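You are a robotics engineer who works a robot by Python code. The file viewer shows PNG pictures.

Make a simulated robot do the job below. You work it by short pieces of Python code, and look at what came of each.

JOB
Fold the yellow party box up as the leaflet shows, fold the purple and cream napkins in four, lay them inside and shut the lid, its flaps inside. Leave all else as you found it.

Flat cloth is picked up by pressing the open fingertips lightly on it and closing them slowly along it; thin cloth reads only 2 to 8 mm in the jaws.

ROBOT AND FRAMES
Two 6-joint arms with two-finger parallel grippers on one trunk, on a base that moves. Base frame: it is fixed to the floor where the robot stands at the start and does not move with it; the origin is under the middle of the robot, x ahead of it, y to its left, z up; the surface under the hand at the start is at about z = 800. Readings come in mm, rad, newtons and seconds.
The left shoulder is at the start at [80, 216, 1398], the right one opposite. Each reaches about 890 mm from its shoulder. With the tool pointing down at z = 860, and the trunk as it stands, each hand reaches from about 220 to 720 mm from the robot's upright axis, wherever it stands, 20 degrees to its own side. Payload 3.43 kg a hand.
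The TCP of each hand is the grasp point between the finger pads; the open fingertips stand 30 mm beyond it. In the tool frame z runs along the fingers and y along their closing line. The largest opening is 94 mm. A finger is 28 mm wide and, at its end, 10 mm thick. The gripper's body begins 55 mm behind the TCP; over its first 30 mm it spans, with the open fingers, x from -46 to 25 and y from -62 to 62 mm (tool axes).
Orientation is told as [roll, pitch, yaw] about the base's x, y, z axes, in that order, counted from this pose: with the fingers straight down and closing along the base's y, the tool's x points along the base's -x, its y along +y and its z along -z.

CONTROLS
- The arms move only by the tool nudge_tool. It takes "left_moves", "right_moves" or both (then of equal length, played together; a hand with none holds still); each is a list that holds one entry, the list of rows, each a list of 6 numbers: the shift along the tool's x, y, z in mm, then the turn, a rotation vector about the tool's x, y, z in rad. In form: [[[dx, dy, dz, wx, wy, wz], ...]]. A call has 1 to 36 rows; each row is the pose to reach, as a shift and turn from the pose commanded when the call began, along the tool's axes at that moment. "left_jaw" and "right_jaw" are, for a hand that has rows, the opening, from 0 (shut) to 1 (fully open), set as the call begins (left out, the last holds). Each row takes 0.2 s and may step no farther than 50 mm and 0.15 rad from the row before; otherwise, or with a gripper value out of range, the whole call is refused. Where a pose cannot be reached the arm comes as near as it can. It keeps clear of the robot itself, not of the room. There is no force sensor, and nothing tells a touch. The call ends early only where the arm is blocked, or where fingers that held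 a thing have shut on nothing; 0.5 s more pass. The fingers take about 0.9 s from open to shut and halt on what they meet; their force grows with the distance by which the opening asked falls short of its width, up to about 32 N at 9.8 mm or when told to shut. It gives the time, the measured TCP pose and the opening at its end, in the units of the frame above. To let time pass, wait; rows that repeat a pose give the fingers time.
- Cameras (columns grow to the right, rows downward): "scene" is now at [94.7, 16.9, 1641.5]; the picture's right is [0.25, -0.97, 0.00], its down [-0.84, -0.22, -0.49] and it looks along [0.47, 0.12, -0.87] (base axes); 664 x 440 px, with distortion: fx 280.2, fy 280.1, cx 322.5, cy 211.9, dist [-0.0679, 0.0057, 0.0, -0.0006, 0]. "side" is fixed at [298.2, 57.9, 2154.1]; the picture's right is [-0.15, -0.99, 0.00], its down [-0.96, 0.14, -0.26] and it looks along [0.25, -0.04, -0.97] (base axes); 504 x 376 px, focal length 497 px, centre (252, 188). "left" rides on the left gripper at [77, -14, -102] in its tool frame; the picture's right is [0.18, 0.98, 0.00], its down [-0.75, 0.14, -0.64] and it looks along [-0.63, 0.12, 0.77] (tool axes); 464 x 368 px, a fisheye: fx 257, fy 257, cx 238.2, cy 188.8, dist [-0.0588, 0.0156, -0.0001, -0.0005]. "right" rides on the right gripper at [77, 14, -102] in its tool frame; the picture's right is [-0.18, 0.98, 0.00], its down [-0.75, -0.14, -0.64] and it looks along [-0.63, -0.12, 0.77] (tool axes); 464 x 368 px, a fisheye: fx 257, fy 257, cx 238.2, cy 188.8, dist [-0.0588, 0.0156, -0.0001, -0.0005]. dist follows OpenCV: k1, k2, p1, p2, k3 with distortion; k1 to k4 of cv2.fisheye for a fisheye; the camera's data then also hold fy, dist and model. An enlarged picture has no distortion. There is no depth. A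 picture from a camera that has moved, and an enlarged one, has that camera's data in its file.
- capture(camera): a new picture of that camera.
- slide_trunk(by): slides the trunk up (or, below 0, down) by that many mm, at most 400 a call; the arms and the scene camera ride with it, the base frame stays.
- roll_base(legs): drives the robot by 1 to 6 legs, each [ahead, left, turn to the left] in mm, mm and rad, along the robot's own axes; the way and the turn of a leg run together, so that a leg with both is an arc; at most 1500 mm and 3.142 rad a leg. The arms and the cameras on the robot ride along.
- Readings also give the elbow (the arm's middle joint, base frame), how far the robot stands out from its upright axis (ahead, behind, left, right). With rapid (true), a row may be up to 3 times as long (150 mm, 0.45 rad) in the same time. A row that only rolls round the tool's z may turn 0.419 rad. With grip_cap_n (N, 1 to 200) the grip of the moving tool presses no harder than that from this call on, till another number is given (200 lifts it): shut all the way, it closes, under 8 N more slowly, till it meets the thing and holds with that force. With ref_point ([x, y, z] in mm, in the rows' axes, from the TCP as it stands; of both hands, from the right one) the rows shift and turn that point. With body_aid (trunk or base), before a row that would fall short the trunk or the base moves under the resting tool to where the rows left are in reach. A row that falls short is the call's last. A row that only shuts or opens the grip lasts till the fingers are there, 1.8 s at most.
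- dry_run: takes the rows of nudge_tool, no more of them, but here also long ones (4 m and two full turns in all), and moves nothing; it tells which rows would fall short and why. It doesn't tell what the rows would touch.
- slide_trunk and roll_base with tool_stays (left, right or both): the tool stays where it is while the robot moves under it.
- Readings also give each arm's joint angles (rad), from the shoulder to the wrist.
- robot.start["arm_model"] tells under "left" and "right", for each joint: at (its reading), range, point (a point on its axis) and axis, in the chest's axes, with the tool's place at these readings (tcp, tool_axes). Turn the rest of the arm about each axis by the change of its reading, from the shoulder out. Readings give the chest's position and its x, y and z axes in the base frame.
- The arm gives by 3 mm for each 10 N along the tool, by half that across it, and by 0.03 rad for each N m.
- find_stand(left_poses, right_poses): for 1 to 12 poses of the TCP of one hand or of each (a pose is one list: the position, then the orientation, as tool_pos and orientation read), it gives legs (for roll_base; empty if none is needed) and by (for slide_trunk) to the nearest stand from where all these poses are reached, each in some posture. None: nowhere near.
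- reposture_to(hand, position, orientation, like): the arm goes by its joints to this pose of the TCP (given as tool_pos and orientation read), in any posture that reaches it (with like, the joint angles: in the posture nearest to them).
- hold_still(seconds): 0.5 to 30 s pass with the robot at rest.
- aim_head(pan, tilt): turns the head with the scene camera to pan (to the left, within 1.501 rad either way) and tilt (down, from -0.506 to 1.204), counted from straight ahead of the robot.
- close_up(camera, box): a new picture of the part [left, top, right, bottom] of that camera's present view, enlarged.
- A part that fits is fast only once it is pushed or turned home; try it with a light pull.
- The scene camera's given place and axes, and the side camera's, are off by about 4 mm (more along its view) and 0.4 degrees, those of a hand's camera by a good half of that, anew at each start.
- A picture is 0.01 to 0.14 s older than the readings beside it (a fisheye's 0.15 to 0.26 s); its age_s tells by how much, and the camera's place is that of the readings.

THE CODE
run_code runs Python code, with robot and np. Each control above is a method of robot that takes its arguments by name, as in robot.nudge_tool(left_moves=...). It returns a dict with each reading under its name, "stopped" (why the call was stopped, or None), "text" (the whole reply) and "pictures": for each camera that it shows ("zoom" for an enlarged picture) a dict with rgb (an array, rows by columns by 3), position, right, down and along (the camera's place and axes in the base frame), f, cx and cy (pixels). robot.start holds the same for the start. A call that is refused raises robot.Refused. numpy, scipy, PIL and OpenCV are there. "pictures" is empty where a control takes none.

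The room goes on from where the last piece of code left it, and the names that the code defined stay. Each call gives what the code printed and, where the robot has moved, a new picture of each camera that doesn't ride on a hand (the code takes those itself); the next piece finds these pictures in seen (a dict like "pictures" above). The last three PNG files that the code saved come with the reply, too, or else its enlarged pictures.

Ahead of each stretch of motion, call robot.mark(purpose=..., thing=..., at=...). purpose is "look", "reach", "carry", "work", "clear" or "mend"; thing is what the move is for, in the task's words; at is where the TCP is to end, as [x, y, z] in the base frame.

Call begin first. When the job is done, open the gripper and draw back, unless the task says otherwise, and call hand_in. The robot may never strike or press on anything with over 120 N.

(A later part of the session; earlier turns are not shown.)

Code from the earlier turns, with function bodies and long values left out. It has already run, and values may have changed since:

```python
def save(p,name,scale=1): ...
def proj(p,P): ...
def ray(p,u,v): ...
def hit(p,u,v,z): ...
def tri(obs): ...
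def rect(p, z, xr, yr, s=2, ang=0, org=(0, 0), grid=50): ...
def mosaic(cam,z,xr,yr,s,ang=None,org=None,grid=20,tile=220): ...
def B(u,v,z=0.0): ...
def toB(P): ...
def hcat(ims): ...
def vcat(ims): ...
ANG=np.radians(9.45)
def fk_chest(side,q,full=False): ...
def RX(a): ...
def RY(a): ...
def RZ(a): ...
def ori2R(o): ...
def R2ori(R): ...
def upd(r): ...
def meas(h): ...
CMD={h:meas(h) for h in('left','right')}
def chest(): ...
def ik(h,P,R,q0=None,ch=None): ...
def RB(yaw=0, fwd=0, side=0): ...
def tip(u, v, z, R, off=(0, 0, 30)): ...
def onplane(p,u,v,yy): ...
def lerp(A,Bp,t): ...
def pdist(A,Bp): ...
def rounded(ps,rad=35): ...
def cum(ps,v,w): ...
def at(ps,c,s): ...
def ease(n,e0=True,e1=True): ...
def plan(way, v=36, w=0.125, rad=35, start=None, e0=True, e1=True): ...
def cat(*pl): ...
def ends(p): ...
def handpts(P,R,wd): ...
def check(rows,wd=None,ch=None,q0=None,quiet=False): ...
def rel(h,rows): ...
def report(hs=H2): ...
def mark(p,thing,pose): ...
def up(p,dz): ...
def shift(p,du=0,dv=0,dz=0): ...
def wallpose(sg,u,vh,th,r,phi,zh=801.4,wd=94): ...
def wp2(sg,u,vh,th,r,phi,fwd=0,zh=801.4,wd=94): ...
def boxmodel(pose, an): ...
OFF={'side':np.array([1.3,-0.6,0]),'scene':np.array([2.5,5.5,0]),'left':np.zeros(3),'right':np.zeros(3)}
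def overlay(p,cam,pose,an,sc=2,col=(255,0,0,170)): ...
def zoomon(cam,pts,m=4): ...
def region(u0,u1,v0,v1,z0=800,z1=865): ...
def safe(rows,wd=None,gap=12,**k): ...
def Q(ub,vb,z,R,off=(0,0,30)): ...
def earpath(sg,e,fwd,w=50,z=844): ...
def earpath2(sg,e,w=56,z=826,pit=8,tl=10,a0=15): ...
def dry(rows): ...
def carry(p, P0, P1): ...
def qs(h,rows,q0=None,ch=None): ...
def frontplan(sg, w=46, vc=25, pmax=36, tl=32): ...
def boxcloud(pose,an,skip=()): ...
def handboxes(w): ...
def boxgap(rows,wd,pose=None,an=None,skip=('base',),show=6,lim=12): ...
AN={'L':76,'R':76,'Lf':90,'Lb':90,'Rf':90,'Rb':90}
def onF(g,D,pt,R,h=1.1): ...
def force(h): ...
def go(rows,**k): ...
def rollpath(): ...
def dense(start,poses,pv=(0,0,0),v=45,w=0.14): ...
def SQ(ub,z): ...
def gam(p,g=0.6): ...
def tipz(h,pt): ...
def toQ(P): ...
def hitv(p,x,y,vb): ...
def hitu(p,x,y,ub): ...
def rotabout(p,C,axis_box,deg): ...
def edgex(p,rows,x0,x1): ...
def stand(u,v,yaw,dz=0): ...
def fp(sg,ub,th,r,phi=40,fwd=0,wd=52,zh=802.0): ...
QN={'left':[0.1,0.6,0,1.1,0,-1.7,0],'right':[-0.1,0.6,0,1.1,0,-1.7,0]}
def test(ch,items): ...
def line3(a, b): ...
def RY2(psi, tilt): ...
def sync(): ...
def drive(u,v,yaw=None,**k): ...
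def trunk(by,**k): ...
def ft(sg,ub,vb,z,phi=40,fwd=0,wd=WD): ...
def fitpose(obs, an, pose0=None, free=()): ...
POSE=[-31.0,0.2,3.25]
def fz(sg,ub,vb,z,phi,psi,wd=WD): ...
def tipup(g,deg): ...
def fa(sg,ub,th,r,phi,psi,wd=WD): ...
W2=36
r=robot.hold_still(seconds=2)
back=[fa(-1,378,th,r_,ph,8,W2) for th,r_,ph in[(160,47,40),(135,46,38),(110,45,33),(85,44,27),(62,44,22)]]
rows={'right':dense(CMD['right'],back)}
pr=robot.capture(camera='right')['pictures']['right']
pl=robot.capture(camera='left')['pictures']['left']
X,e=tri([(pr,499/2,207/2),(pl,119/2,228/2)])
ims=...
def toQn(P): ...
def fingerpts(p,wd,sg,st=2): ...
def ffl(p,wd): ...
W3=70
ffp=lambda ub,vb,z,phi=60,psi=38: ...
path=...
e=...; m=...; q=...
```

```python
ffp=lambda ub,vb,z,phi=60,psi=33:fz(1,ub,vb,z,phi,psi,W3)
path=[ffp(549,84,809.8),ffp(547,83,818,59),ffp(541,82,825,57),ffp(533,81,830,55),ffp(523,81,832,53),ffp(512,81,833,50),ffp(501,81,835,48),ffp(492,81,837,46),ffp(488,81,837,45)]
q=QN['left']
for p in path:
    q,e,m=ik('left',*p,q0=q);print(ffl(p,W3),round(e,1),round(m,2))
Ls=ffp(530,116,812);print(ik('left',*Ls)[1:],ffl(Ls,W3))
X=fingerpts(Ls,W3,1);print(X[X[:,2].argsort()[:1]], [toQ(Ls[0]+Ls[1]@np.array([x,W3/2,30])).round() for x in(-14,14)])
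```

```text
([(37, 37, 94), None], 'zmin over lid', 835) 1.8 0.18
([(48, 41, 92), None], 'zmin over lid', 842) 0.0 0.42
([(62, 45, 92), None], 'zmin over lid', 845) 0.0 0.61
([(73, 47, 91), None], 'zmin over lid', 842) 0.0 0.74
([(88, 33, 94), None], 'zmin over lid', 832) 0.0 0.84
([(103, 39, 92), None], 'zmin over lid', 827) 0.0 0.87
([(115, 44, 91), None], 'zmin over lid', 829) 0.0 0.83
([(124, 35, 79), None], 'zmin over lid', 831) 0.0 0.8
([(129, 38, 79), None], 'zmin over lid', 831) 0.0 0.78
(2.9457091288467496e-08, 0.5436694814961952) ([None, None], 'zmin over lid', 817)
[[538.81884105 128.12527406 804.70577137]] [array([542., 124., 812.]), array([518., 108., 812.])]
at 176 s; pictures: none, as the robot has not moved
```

```python
ffp=lambda ub,vb,z,phi=60,psi=36:fz(1,ub,vb,z,phi,psi,W3)
Rg=Q(388,-103.8,821,RB(0,10,-3))
rr=plan({'right':[shift(lerp(CMD['right'],Rg,.3),0,6,6),Rg]},rad=8,v=25)
safe(rr,{'left':0,'right':W2},gap=5);boxgap(rr,{'right':W2},lim=5)
Ls=ffp(530,116,812)
mark('reach','right flap of the lid, to lift the lid by it',Rg)
go(rr) and go({'right':[Rg]},rj=0,cap=200)
ll=plan({'left':[shift(CMD['left'],0,8,45),up(Ls,40),Ls]},rad=25)
safe(ll,{'left':W3,'right':7});boxgap(ll,{'left':W3},lim=6)
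mark('reach','front flap of the lid',Ls)
go({'left':ll['left'][:2]},quiet=True) and go({'left':ll['left'][2:]},lj=W3)
Rl=tipup(Rg,4.2)
mark('carry','lid, lifted to free the front flap',Rl)
go(plan({'right':[Rl]},v=14));force('right')
pl=robot.capture(camera='left')['pictures']['left'];overlay(pl,'left',POSE,AN,2).save('b.png')
zs2=zoomon('side',region(-60,560,-200,200,800,865));overlay(zs2,'side',POSE,AN,2).save('a.png')
```

```text
rows 6 hand gap 12@5 arm gap 69@5 {'right': ('err 0.0 margin 0.49 dq 0.11 zmin 817', [-0.47, 0.67, 0.0, 0.89, -0.09, -1.41, 0.25])}
 boxgap right ['0:4 tip/DR']
t 178.1
  right TCP(box) [356.6 -80.2 851.4] off cmd [-0.4 -0.   0.9] rot [0.006 0.001 0.   ] w 35.7
t 179.0
  right TCP(box) [355.9 -79.7 851. ] off cmd [-1.1  0.5  0.5] rot [0.008 0.001 0.005] w 6.7
rows 11 hand gap 13@0 arm gap 70@0 {'left': ('err 0.0 margin 0.43 dq 0.16 zmin 800', [0.37, 0.62, 0.0, 0.68, 1.12, -1.03, -0.01])}
 boxgap left ['0:0 tip/D']
t 182.0
  left TCP(box) [484.8 152.6 858.2] off cmd [-1.5 -0.   0.9] rot [ 0.002 -0.001  0.002] w 69.7
t 183.7
  right TCP(box) [351.8 -81.2 879.4] off cmd [-0.5 -0.8  1. ] rot [ 0.001  0.002 -0.001] w 6.5
  right force on tool (box axes) [-3. -5.  3.] torque [ 0.06  0.05 -0.02]
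at 184 s; pictures: scene, side, b.png, a.png
```

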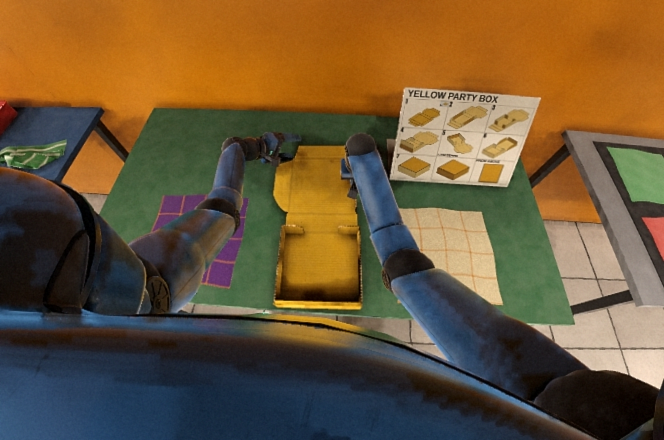

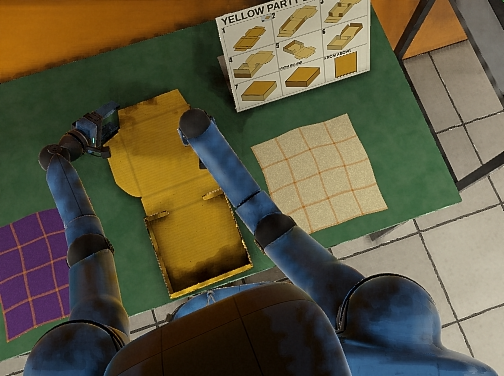

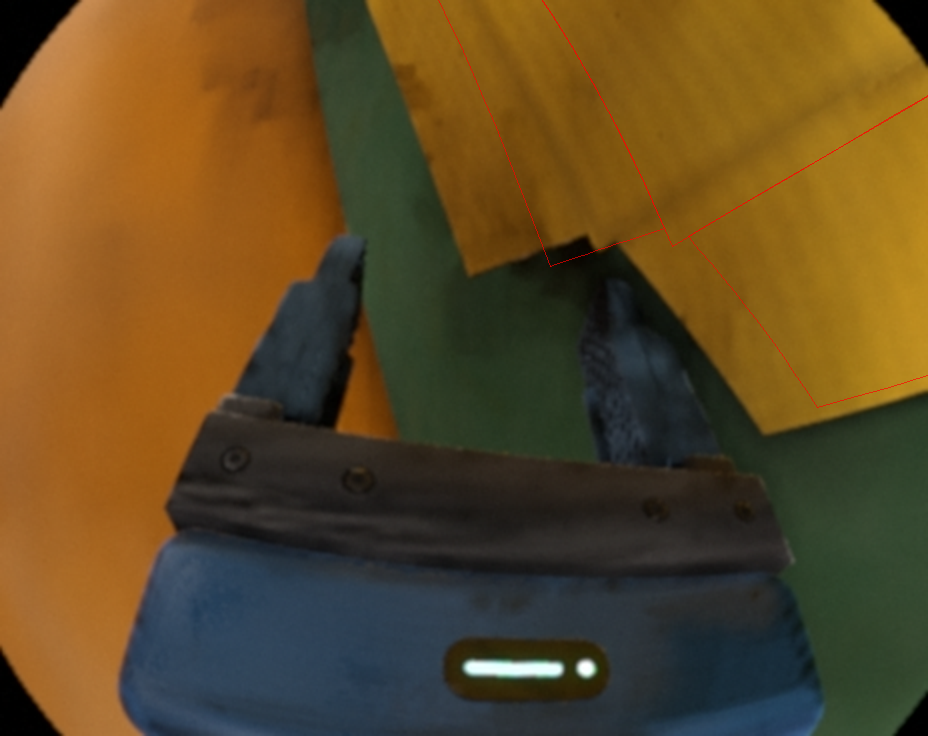

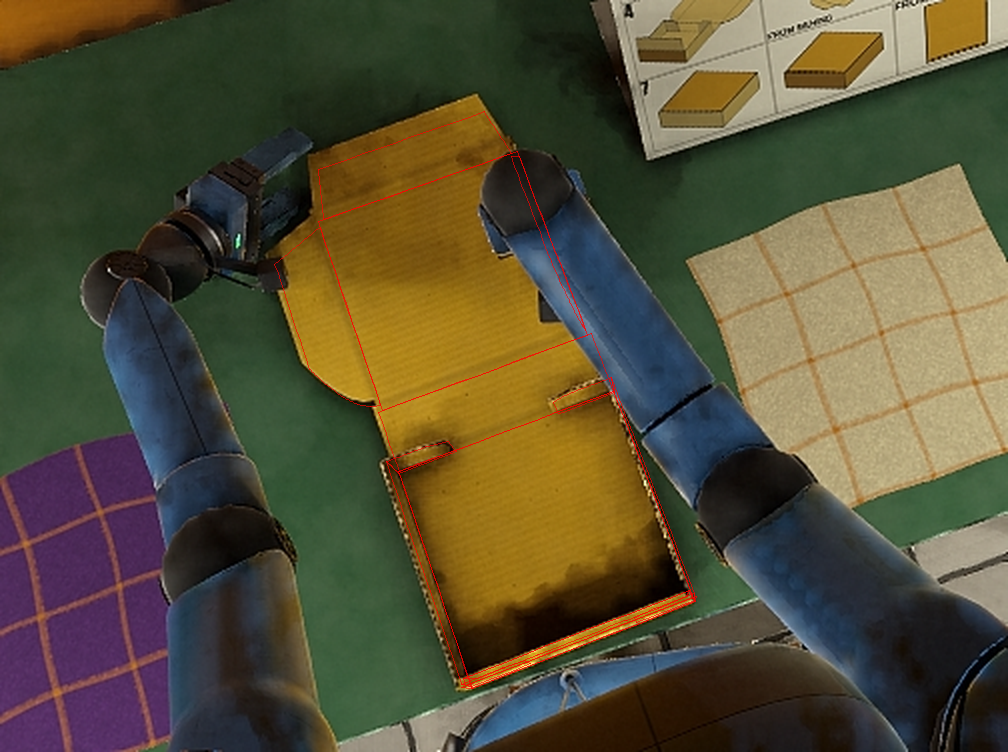

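```python
c1=hitv(pl,469/2,274/2,90);c2=hitv(pl,588/2,235/2,101.5);print(c1,c2,hitv(pl,764/2,434/2,161.6))
X,e=tri([(pl,469/2,274/2),(zs2,309/2,155/2)]);print(toQ(X),e)
Lu=ffp(547,84,809.8);print(ffl(Lu,W3),ik('left',*Lu)[1:])
if c1[2]>826 and c2[2]>822:
    mark('reach','front flap of the lid',Lu)
    go(plan({'left':[Lu]},v=20))
    mark('carry','lid, down on the table',Rg)
    go(plan({'right':[up(Rg,0.5)]},v=14));force('right');force('left')
    pl=robot.capture(camera='left')['pictures']['left'];overlay(pl,'left',POSE,AN,2).save('b.png')
```

```text
[550.96013809  90.         835.66604832] [501.10808063 101.5        828.63323131] [474.70608896 161.6        821.28727255]
[553.04428882  89.19307431 834.35925971] [0.005984425579174403, 0.005984425579215222]
([(41, 35, 93), None], 'zmin over lid', 829) (4.341423463557111e-09, 0.48738525292489576)
t 184.7
  left TCP(box) [504.3 121.4 856.2] off cmd [-0.7 -0.3  1.1] rot [0.003 0.    0.   ] w 69.7
t 185.5
  right TCP(box) [356.8 -81.  851.8] off cmd [-0.2 -0.9  0.8] rot [-0.001  0.    -0.001] w 6.5
  right force on tool (box axes) [-1. -6.  3.] torque [-0.03  0.01 -0.03]
  left force on tool (box axes) [-4. -2.  3.] torque [ 0.1  -0.01  0.  ]
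at 186 s; pictures: scene, side, b.png
```

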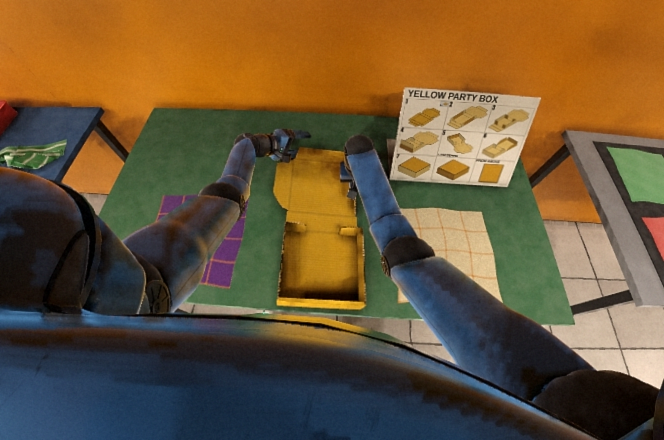

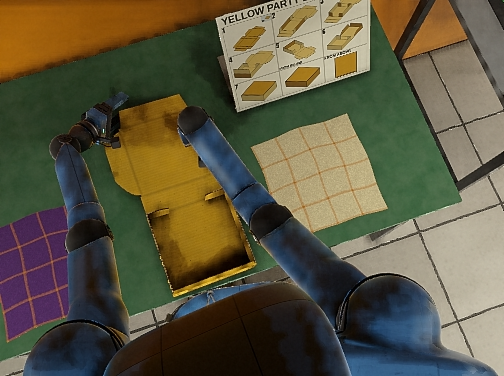

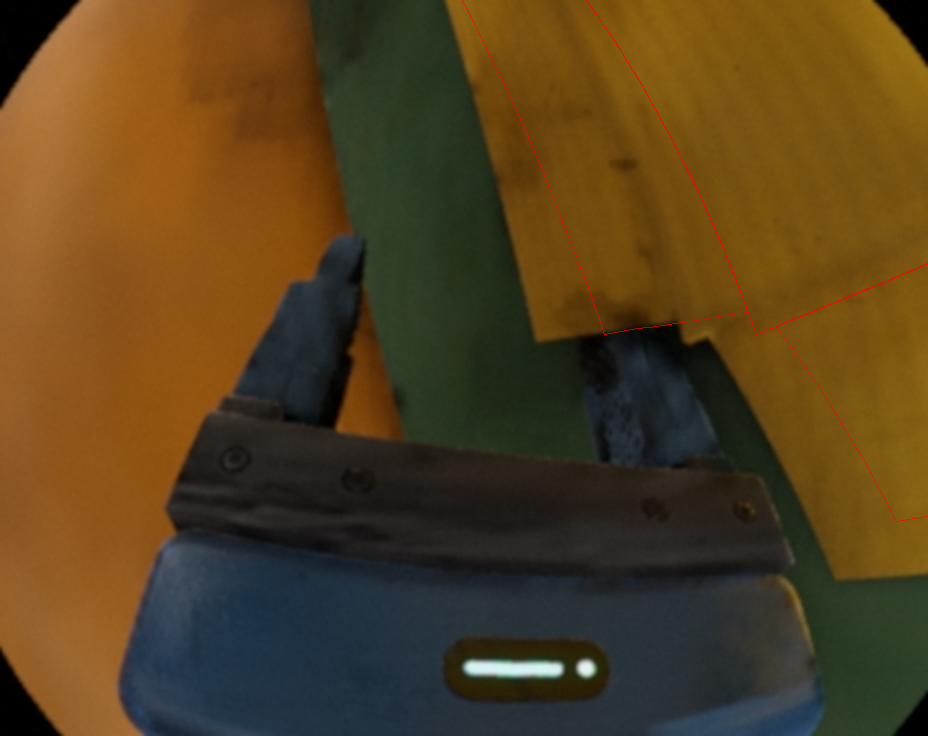

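```python
Rp=Q(380,40,801,RB(0,15,16))
a=plan({'right':[up(CMD['right'],52),Q(385,-70,878,RB(0,12,4))]},rad=15,e1=False)
b=plan({'right':[Q(382,10,872,RB(0,15,13)),up(Rp,36)]},rad=25,start=ends(a),e0=False,e1=False)
b={'right':b['right']+dense(up(Rp,36),[up(Rp,16),Rp],v=18)}
q=safe(cat(a,b),{'right':24,'left':W3});boxgap(a,{'right':24},lim=6)
path=[ffp(546,83,818,59),ffp(541,82,825,57),ffp(534,81,830,55),ffp(524,81,832,53),ffp(513,81,833,50),ffp(503,81,835,48),ffp(495,81,837,46),ffp(491,81,838,45)]
for p in path:print(ffl(p,W3))
safe({'left':path,'right':[Rp]*len(path)},{'right':0,'left':W3})
mark('reach','middle of the lid, to pin it',Rp)
go({'right':[CMD['right']]},rj=24,quiet=True)
go(a,quiet=True) and go(b,rj=0);force('left');force('right')
pl=robot.capture(camera='left')['pictures']['left'];overlay(pl,'left',POSE,{**AN,'DF':38},2).save('b.png')
zs2=zoomon('side',region(-60,560,-200,200,800,865));overlay(zs2,'side',POSE,{**AN,'DF':38},2).save('a.png')
```

```text
rows 10 hand gap 26@9 arm gap 111@6 {'right': ('err 0.0 margin 0.43 dq 0.11 zmin 791', [-0.61, 0.66, 0.0, 0.8, 0.17, -1.12, 0.37])}
 boxgap right []
([(51, 41, 92), None], 'zmin over lid', 838)
([(63, 45, 92), None], 'zmin over lid', 842)
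([(74, 45, 92), None], 'zmin over lid', 842)
([(90, 30, 95), None], 'zmin over lid', 832)
([(105, 37, 93), None], 'zmin over lid', 829)
([(114, 46, 92), None], 'zmin over lid', 829)
([(120, 51, 91), None], 'zmin over lid', 831)
([(125, 37, 78), None], 'zmin over lid', 832)
rows 8 hand gap 10@4 arm gap 61@7 {'left': ('err 0.0 margin 0.59 dq 0.12 zmin 809', [0.24, 0.47, 0.0, 1.16, 0.67, -1.2, 0.5]), 'right': ('err 0.0 margin 0.76 dq 0.30 zmin 795', [-0.61, 0.66, 0.0, 0.8, 0.17, -1.12, 0.37])}
Traceback (most recent call last):
  File "code120", line 8, in <module>
    safe({'left':path,'right':[Rp]*len(path)},{'right':0,'left':W3})
    ~~~~^^^^^^^^^^^^^^^^^^^^^^^^^^^^^^^^^^^^^^^^^^^^^^^^^^^^^^^^^^^^
  File "code24", line 8, in safe
    assert float(re.search(r'hand gap (-?\d+)',s).group(1))>=gap,'hands close'
           ^^^^^^^^^^^^^^^^^^^^^^^^^^^^^^^^^^^^^^^^^^^^^^^^^^^^^
AssertionError: hands close
at 186 s; pictures: none, as the robot has not moved
```

```python
for ub,vb,R_ in[(380,40,RB(0,15,28)),(380,25,RB(0,15,22)),(400,35,RB(0,12,28)),(400,35,RB(30,10,28)),(380,30,RB(30,10,25))]:
    Rp=Q(ub,vb,801,R_);print(ub,vb,end=' ');check({'left':path,'right':[Rp]*len(path)},{'right':0,'left':W3})
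```

```text
380 40 rows 8 hand gap 31@5 arm gap 89@7 {'left': ('err 0.0 margin 0.59 dq 0.12 zmin 809', [0.24, 0.47, 0.0, 1.16, 0.67, -1.2, 0.5]), 'right': ('err 0.0 margin 0.80 dq 0.51 zmin 793', [-0.53, 0.61, 0.0, 0.83, 0.42, -1.06, 0.24])}
380 25 rows 8 hand gap 31@5 arm gap 87@7 {'left': ('err 0.0 margin 0.59 dq 0.12 zmin 809', [0.24, 0.47, 0.0, 1.16, 0.67, -1.2, 0.5]), 'right': ('err 0.0 margin 0.83 dq 0.39 zmin 794', [-0.54, 0.61, 0.0, 0.87, 0.3, -1.11, 0.29])}
400 35 rows 8 hand gap 34@7 arm gap 82@7 {'left': ('err 0.0 margin 0.59 dq 0.12 zmin 809', [0.24, 0.47, 0.0, 1.16, 0.67, -1.2, 0.5]), 'right': ('err 0.0 margin 0.51 dq 0.57 zmin 794', [-0.5, 0.77, 0.0, 0.54, 0.47, -1.01, 0.14])}
400 35 rows 8 hand gap 21@4 arm gap 81@7 {'left': ('err 0.0 margin 0.59 dq 0.12 zmin 809', [0.24, 0.47, 0.0, 1.16, 0.67, -1.2, 0.5]), 'right': ('err 0.0 margin 0.38 dq 0.68 zmin 793', [-0.5, 0.84, 0.0, 0.41, 0.5, -0.99, -0.43])}
380 30 rows 8 hand gap 20@7 arm gap 84@7 {'left': ('err 0.0 margin 0.59 dq 0.12 zmin 809', [0.24, 0.47, 0.0, 1.16, 0.67, -1.2, 0.5]), 'right': ('err 0.0 margin 0.68 dq 0.56 zmin 793', [-0.52, 0.69, 0.0, 0.72, 0.39, -1.13, -0.31])}
at 186 s; pictures: none, as the robot has not moved
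```

```python
Rp=Q(385,35,801.5,RB(0,13,26))
a=plan({'right':[up(CMD['right'],52),Q(385,-70,880,RB(0,12,5))]},rad=15,e1=False)
b=plan({'right':[Q(385,10,874,RB(0,13,20)),up(Rp,36)]},rad=25,start=ends(a),e0=False,e1=False)
b={'right':b['right']+dense(up(Rp,36),[up(Rp,16),Rp],v=18)}
q=safe(cat(a,b),{'right':24,'left':W3});boxgap(cat(a,b),{'right':24},lim=6)
mark('reach','middle of the lid, to pin it',Rp)
go({'right':[CMD['right']]},rj=24,quiet=True)
go(a,quiet=True) and go(b,rj=0);force('left');force('right')
pl=robot.capture(camera='left')['pictures']['left'];overlay(pl,'left',POSE,{**AN,'DF':38},2).save('b.png')
zs2=zoomon('side',region(-60,560,-200,200,800,865));overlay(zs2,'side',POSE,{**AN,'DF':38},2).save('a.png')
```

```text
rows 10 hand gap 33@8 arm gap 132@6 {'right': ('err 0.0 margin 0.43 dq 0.12 zmin 789', [-0.53, 0.67, 0.0, 0.75, 0.4, -1.08, 0.23])}
 boxgap right ['8:4 tip/D', '9:0 tip/D']
t 189.1
  right TCP(box) [345.7  43.3 837.5] off cmd [ 0.3 -0.5  9.7] rot [0.007 0.    0.003] w 0.0
  left force on tool (box axes) [-11.  -1.   0.] torque [ 0.24 -0.2   0.07]
  right force on tool (box axes) [ 8.  9. 39.] torque [ 0.22 -0.04  0.09]
at 189 s; pictures: scene, side, b.png, a.png
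```

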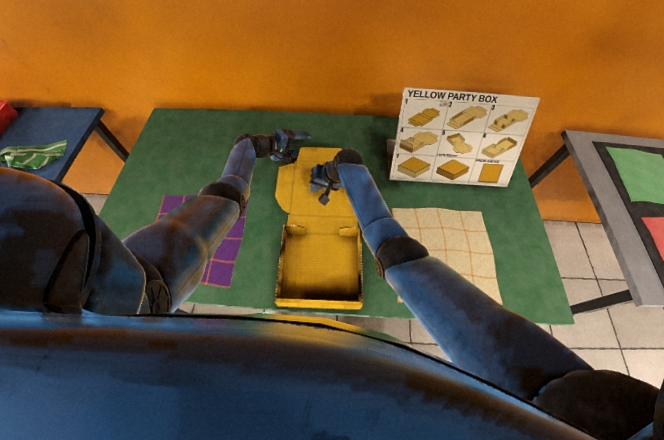

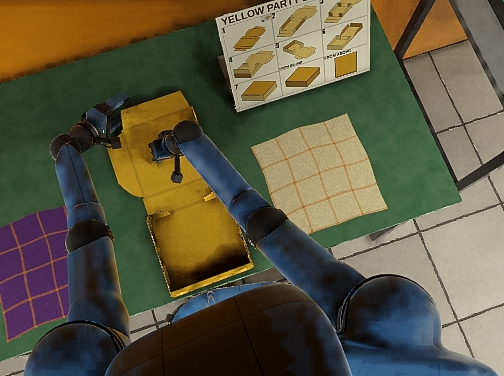

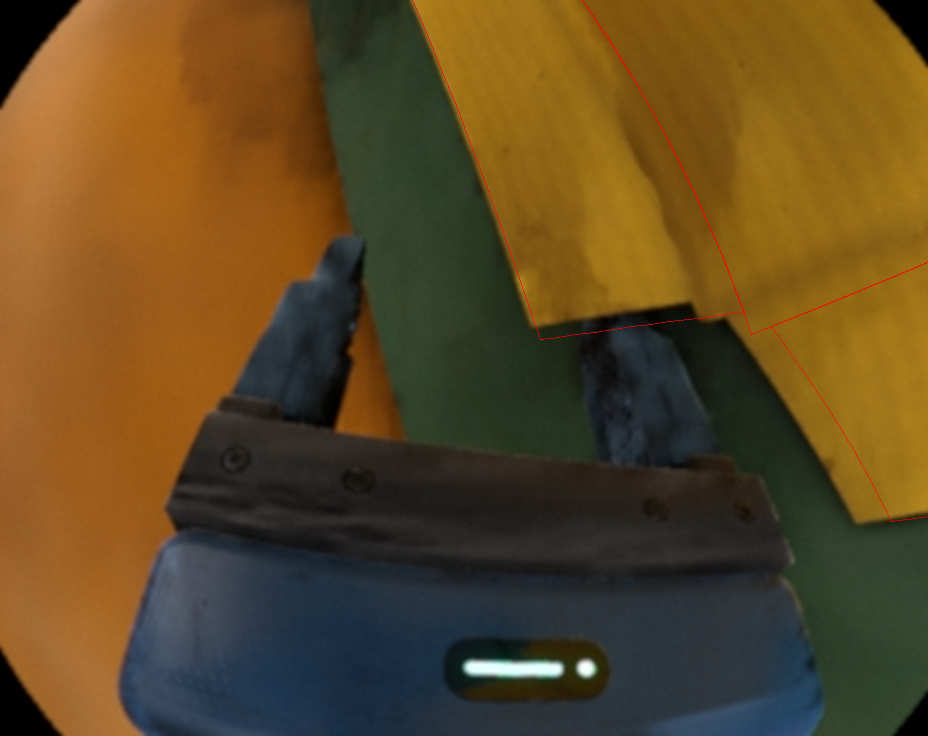

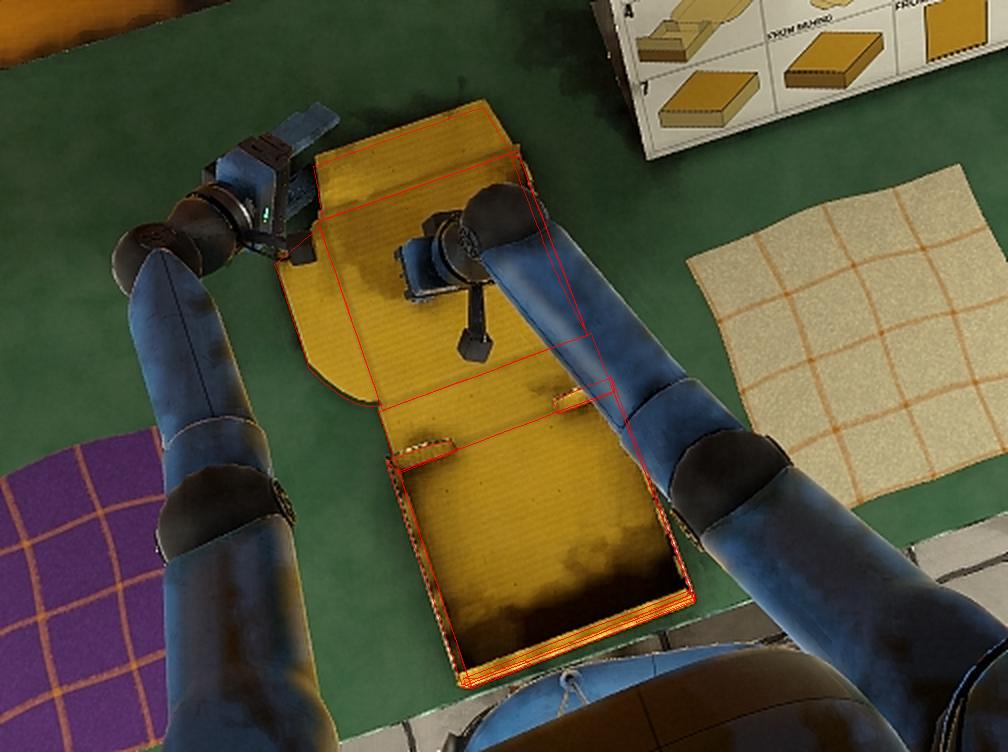

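```python
zl=robot.close_up(camera='left',box=[240,110,464,290])['pictures']['zoom'];save(gam(zl),'b.png',2.2)
zs3=zoomon('side',region(380,560,-130,200,800,835));save(zs3,'a.png',2.2)
pr=robot.capture(camera='right')['pictures']['right'];overlay(pr,'right',POSE,{**AN,'DF':38},2).save('c.png')
print(toQ(tri([(pl,532/2,326/2),(zs2,316/2,155/2)])[0])-OFF['side'])
print(hitv(pl,856/2,523/2,160),hitv(pl,692/2,303/2,99),toQ(hit(pl,856/2,523/2,802.5)),toQ(hit(pl,692/2,303/2,802.5)))
```

```text
[553.8665726   83.77248102 824.64638152]
[477.70821198 160.         803.91736056] [486.82803254  99.         836.57556845] [478.30663767 160.6105655  802.5       ] [510.79040901  94.06248285 802.5       ]
at 189 s; pictures: b.png, a.png, c.png
```

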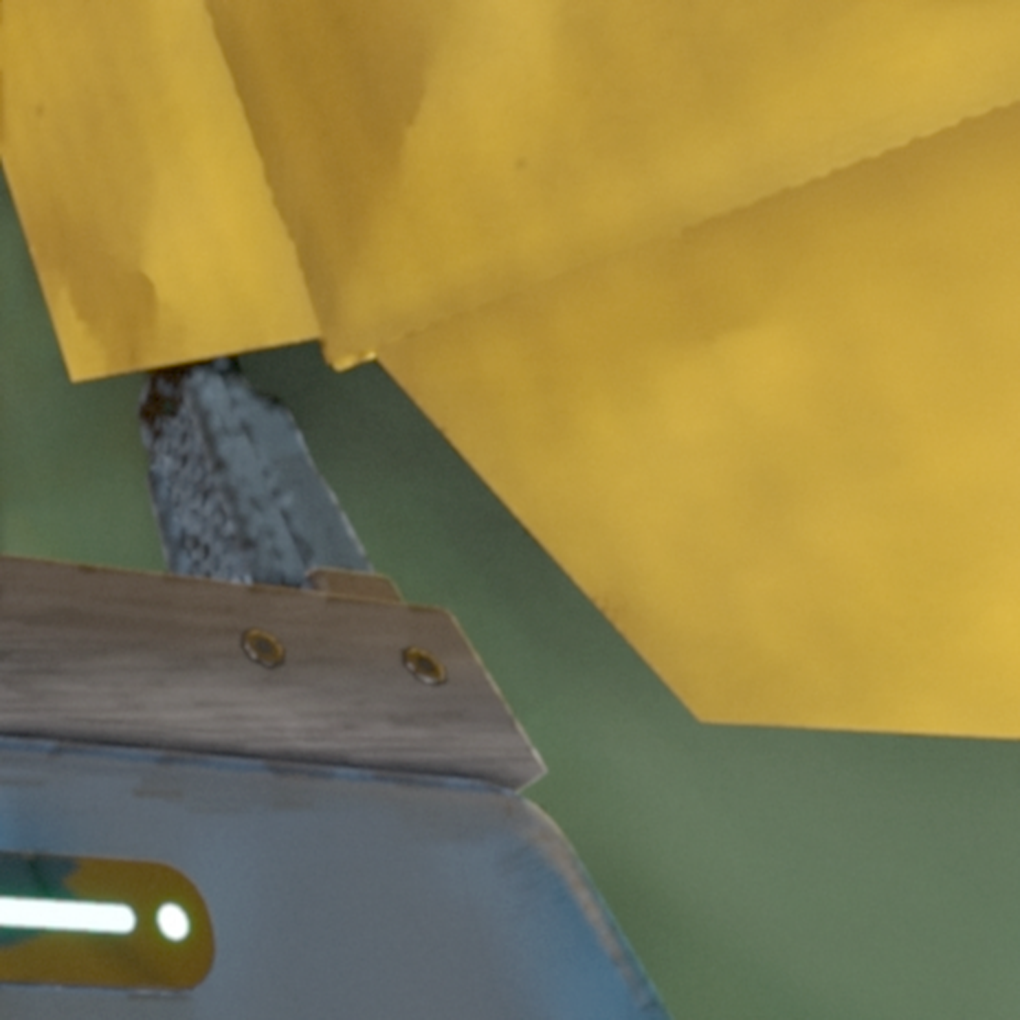

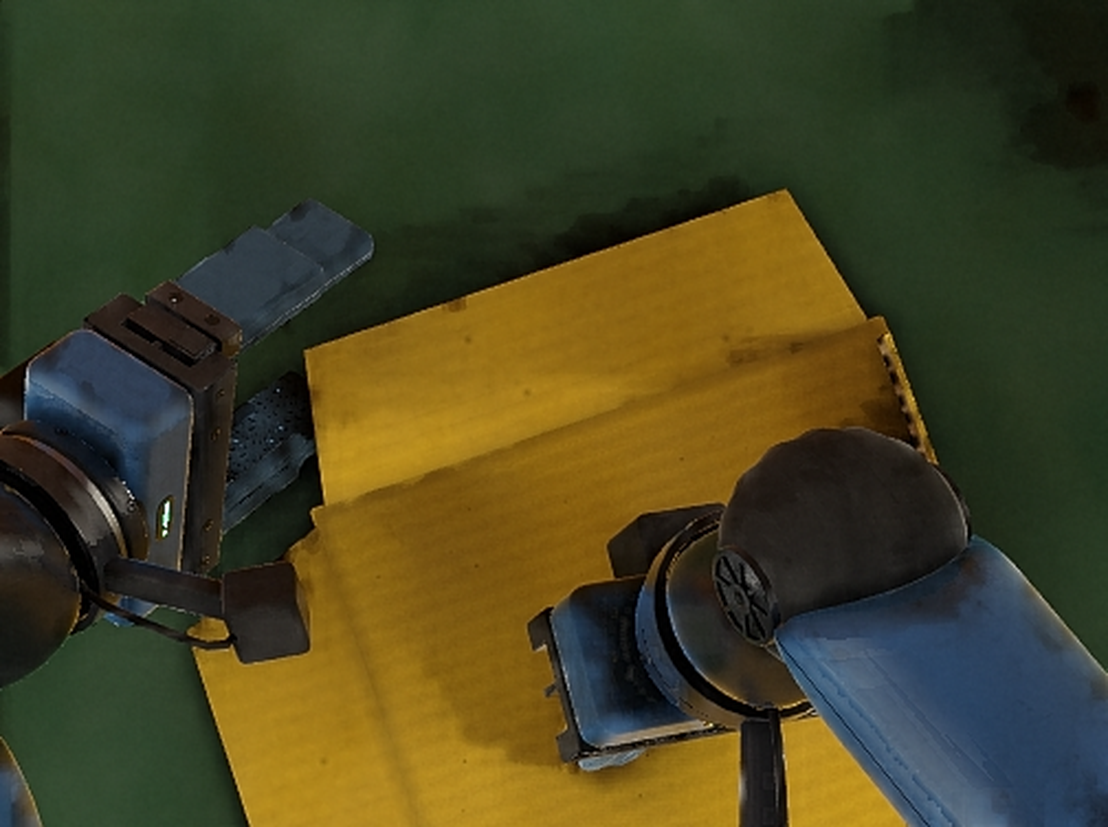

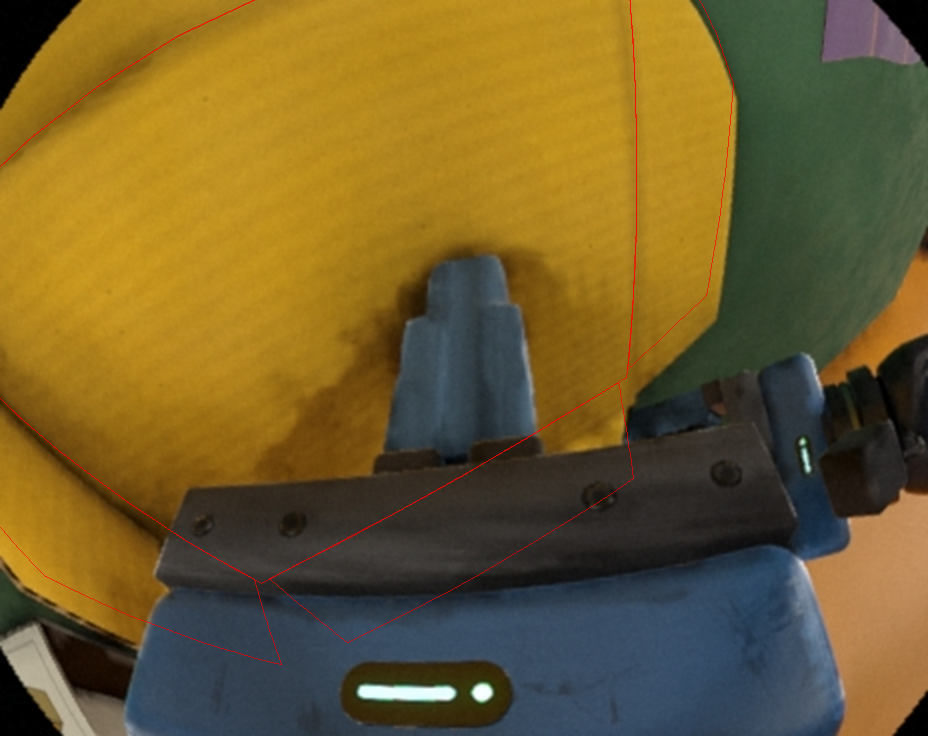

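```python
def tri2(obs):
    A=np.zeros((3,3));b=np.zeros(3);Rr=[]
    for p,cam,u,v in obs:
        o,w=ray(p,u,v);o=o-RZ(np.degrees(ANG))@OFF[cam];M=np.eye(3)-np.outer(w,w);A+=M;b+=M@o;Rr.append((o,M))
    X=np.linalg.solve(A,b);return toQ(X).round(1),[round(float(np.linalg.norm(M@(X-o))),1) for o,M in Rr]
print(tri2([(pl,'left',856/2,523/2),(pr,'right',716/2,320/2)]))
print(tri2([(zl,'left',337/2.2,370/2.2),(zs3,'side',312/2.2,512/2.2)]))
print(tri2([(zl,'left',319/2.2,338/2.2),(zs3,'side',324/2.2,506/2.2)]))
print(tri2([(zl,'left',73/2.2,382/2.2),(zs3,'side',305/2.2,352/2.2)]))
print(toQ(hit(zs3,884/2.2,318/2.2,802.5))-OFF['side'],toQ(hit(zs3,786/2.2,190/2.2,822))-OFF['side'])
print(toQ(hit(pr,737/2,98/2,802.5)))
```

```text
(array([472.4, 155.6, 815.5]), [0.7, 0.7])
(array([495.5, 102. , 822.1]), [0.4, 0.4])
(array([494.9,  96.9, 824.3]), [0.2, 0.2])
(array([551.3,  84.7, 827.6]), [0.6, 0.6])
[ 501.22405742 -112.32260529  802.5       ] [552.14321261 -95.12609105 822.        ]
[356.89211661 164.04116731 802.5       ]
at 189 s; pictures: none, as the robot has not moved
```

```python
zr=robot.close_up(camera='right',box=[270,120,400,250])['pictures']['zoom'];save(gam(zr),'b.png',2)
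zc=zoomon('scene',region(260,560,-130,200,800,850));overlay(zc,'scene',POSE,{**AN,'DF':0},1.7).save('a.png')
print(toQ(zl['position']),toQ(zr['position']))
overlay(pl,'left',POSE,{**AN,'DF':0},2).save('c.png')
```

```text
[429.49900738 110.81281186 918.1       ] [281.0188395   -2.20952995 917.9       ]
at 189 s; pictures: b.png, a.png, c.png
```

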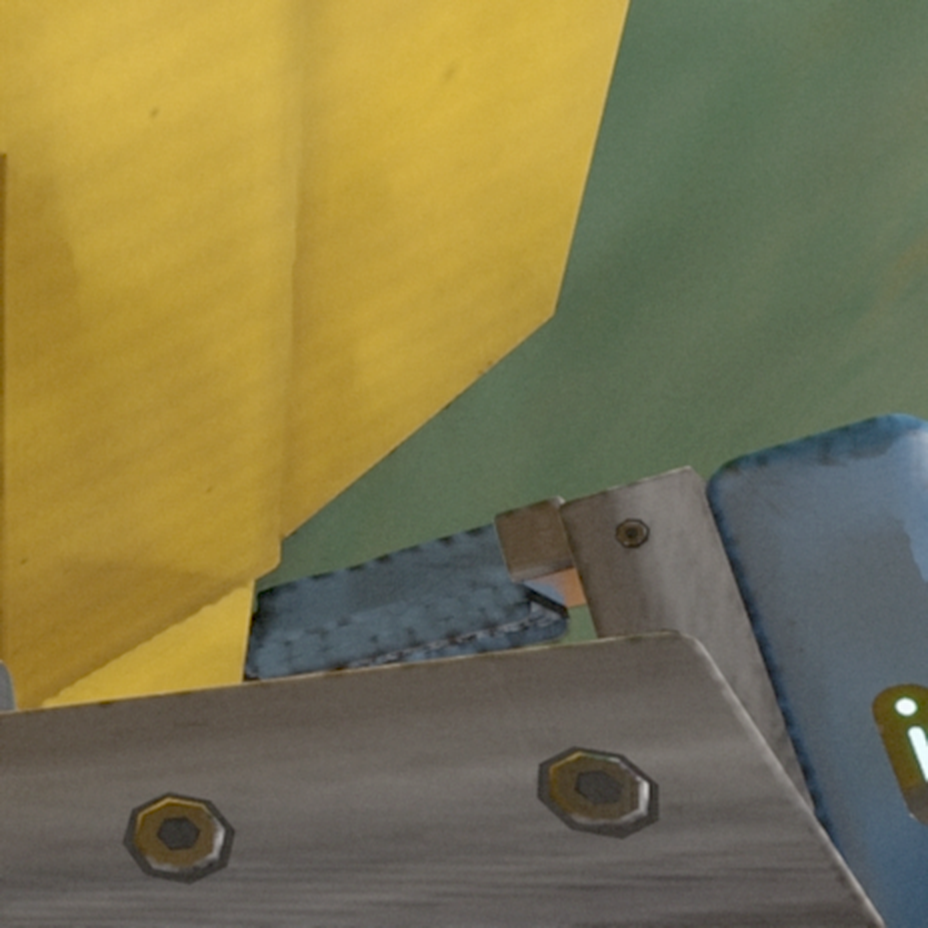

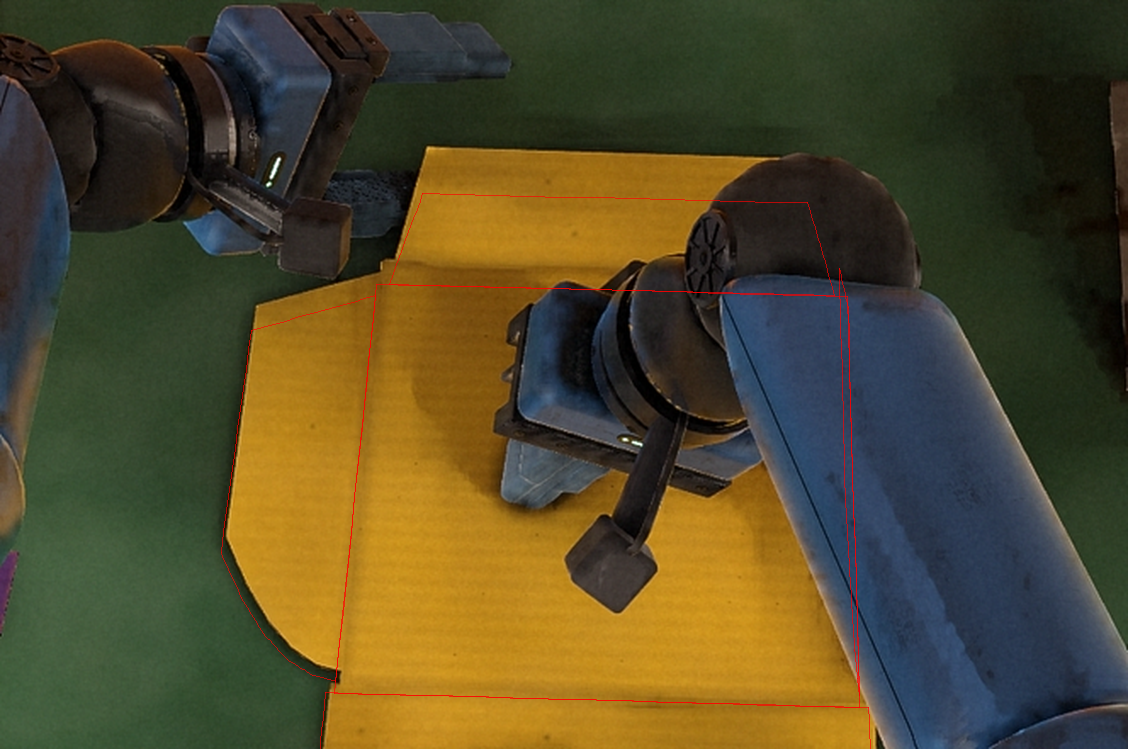

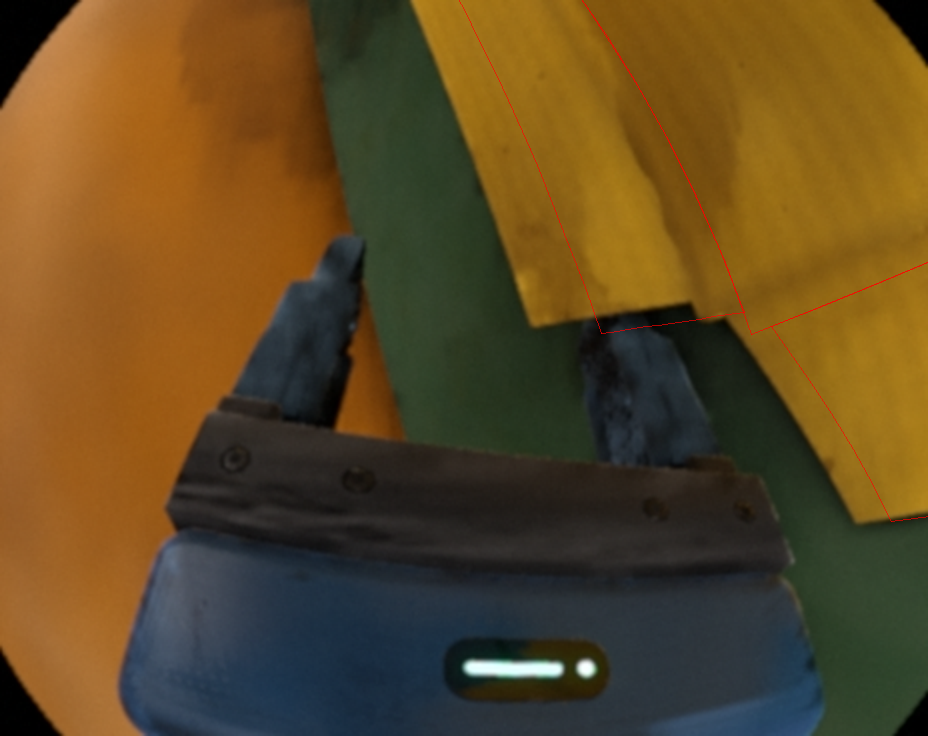

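```python
print('lid corner',tri2([(zl,'left',337/2.2,370/2.2),(zr,'right',279/2,565/2)]),tri2([(zl,'left',337/2.2,370/2.2),(zr,'right',279/2,565/2),(zc,'scene',382/1.7,260/1.7),(zs3,'side',312/2.2,512/2.2)]))
print('flap root',tri2([(zl,'left',319/2.2,338/2.2),(zr,'right',254/2,581/2)]))
print('side flap root',tri2([(zl,'left',377/2.2,358/2.2),(zr,'right',281/2,541/2)]))
print('side flap corner',tri2([(zl,'left',700/2.2,721/2.2),(zr,'right',554/2,315/2)]))
print('flap corner',tri2([(zl,'left',73/2.2,382/2.2),(zc,'scene',427/1.7,147/1.7),(zs3,'side',305/2.2,352/2.2)]))
print('side flap rear corner',tri2([(pr,'right',737/2,98/2),(zc,'scene',226/1.7,539/1.7)]))
m=meas('right');print([toQ(m[0]+m[1]@np.array([x,y,30])).round(1) for x in(-14,14) for y in(-10,10)])
```

```text
lid corner (array([499.7, 101.9, 816.1]), [0.3, 0.3]) (array([498.5, 102.3, 816.5]), [1.1, 0.6, 1.0, 0.7])
flap root (array([500.3,  96.4, 816.2]), [0.6, 0.6])
side flap root (array([493.4, 102.4, 815.3]), [0.3, 0.3])
side flap corner (array([472.2, 155.6, 815.7]), [0.9, 0.9])
flap corner (array([551.3,  85. , 829.2]), [1.8, 2.1, 0.4])
side flap rear corner (array([354.3, 158.8, 806.1]), [0.2, 0.2])
[array([399. ,  24.3, 809.7]), array([398.9,  42.2, 818.6]), array([371.7,  27. , 804. ]), array([371.6,  45. , 812.9])]
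at 189 s; pictures: none, as the robot has not moved
```

```python
POSE=[-28.9,1.0,2.55]
path=[ffp(551,82,822,59),ffp(546,80,830,57),ffp(537,79,834,55),ffp(525,79,835,53),ffp(513,79,835,50),ffp(502,79,836,48),ffp(493,79,837,46),ffp(488,79,837,45)]
print([ffl(p,W3)[0] for p in path])
Rp2=up(Rp,-2)
rows={'left':dense(CMD['left'],path)};rows['right']=[Rp2]*len(rows['left'])
safe(rows,{'right':0,'left':W3});dry(rows)
mark('work','front flap of the lid',path[-1])
go(rows);force('left');force('right')
pl=robot.capture(camera='left')['pictures']['left'];overlay(pl,'left',POSE,{**AN,'DF':125},2).save('b.png')
zs2=zoomon('side',region(-60,560,-200,200,800,865));overlay(zs2,'side',POSE,{**AN,'DF':125},2).save('a.png')
```

```text
[[(49, 47, 91), None], [(61, 52, 90), None], [(73, 53, 89), None], [(89, 34, 94), None], [(107, 37, 93), None], [(117, 46, 92), None], [(125, 51, 91), None], [(129, 38, 76), None]]
rows 8 hand gap 26@7 arm gap 78@7 {'left': ('err 0.0 margin 0.46 dq 0.16 zmin 813', [0.23, 0.48, 0.0, 1.13, 0.67, -1.19, 0.49]), 'right': ('err 0.0 margin 0.68 dq 0.07 zmin 792', [-0.53, 0.68, 0.0, 0.72, 0.4, -1.06, 0.22])}
dry: every row is in reach
t 191.1
  left TCP(box) [457.8 101.9 885.5] off cmd [0.4 3.  2.5] rot [ 0.015 -0.012  0.001] w 70.1
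  right TCP(box) [346.   41.7 833.2] off cmd [ 0.6 -2.1  7.4] rot [-0.     0.003  0.001] w 0.0
  left force on tool (box axes) [ 8. 14.  9.] torque [ 0.41 -0.48  0.04]
  right force on tool (box axes) [ 9. -4. 28.] torque [0.   0.09 0.04]
at 191 s; pictures: scene, side, b.png, a.png
```

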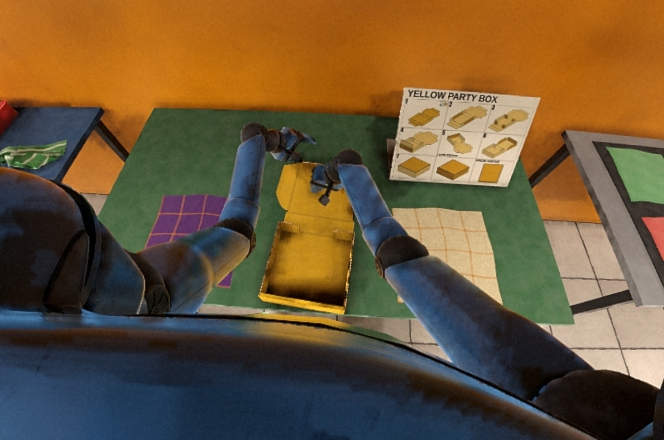

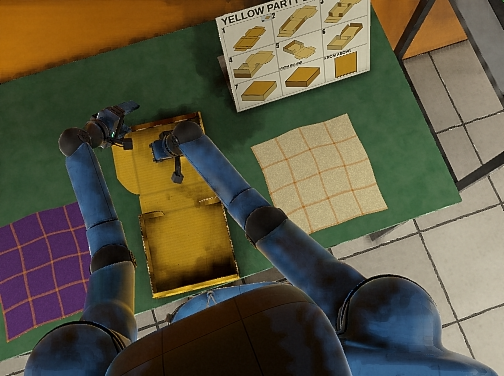

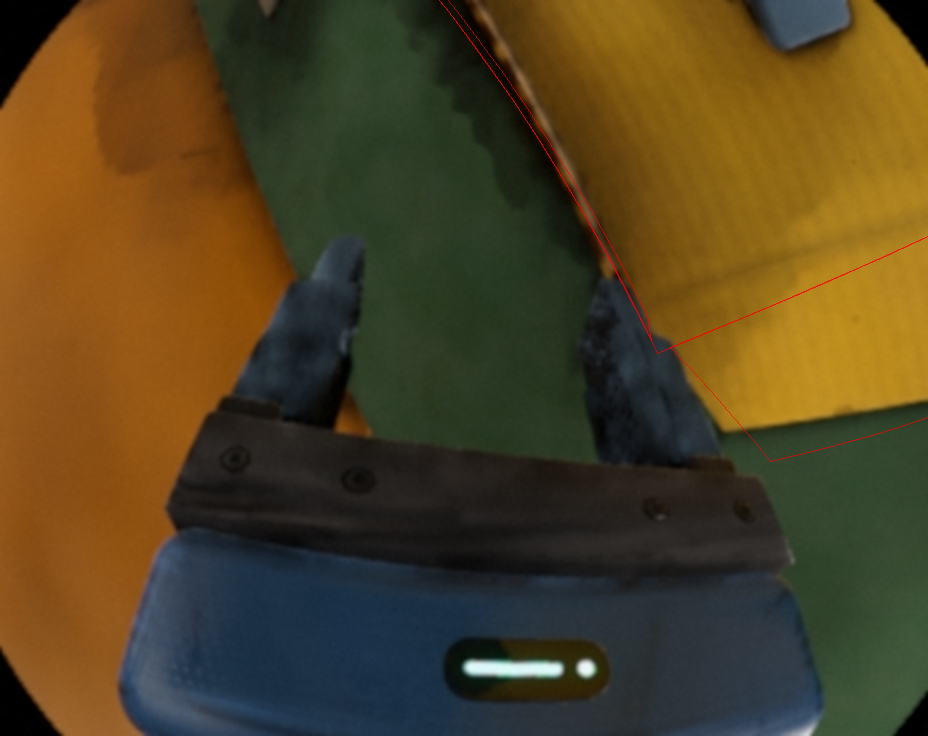

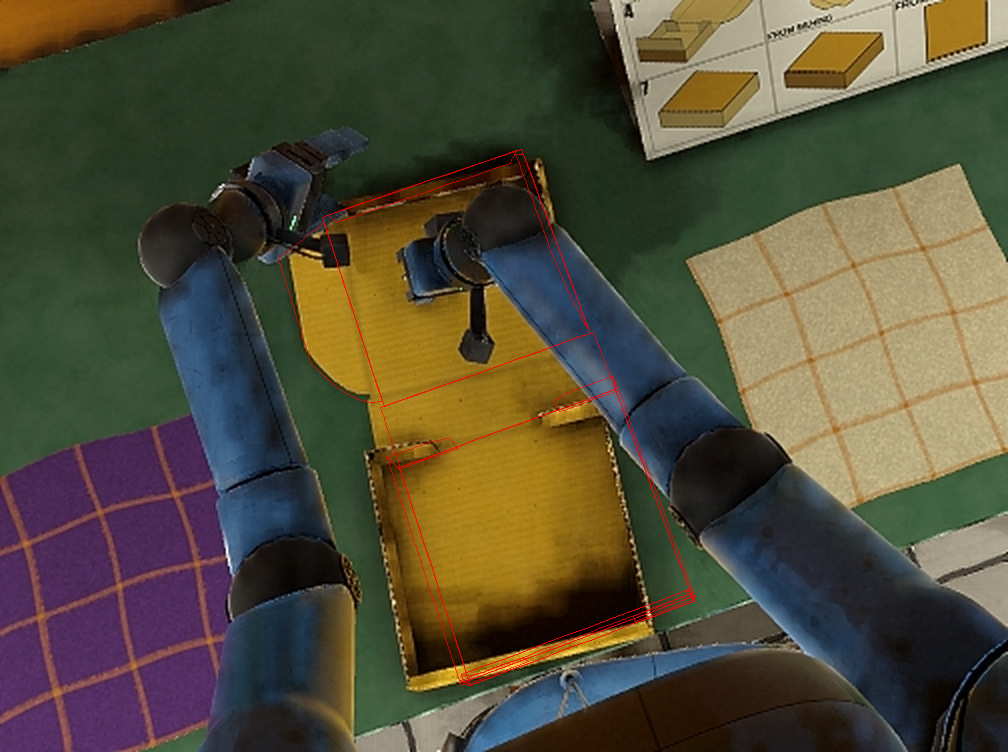

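```python
back=[ffp(505,81,838,48),ffp(525,84,838,52),ffp(538,100,840,55),ffp(520,140,850,57,32)]
rows={'left':dense(CMD['left'],back)};safe(rows,{'right':0,'left':W3})
mark('clear','front flap of the lid',back[-1])
go(rows)
zs2=zoomon('side',region(-60,560,-200,200,800,865));save(zs2,'a.png',2)
zc=zoomon('scene',region(-60,560,-200,200,800,865));save(zc,'b.png',1.6)
pl=robot.capture(camera='left')['pictures']['left'];save(pl,'c.png',2)
```

```text
rows 5 hand gap 32@0 arm gap 91@0 {'left': ('err 0.0 margin 0.77 dq 0.14 zmin 830', [0.4, 0.61, 0.0, 0.85, 0.99, -1.21, 0.11])}
t 193.2
  left TCP(box) [480.7 169.  897.2] off cmd [-0.2 -0.   1.5] rot [ 0.001 -0.006  0.003] w 69.7
at 193 s; pictures: scene, side, a.png, b.png, c.png
```

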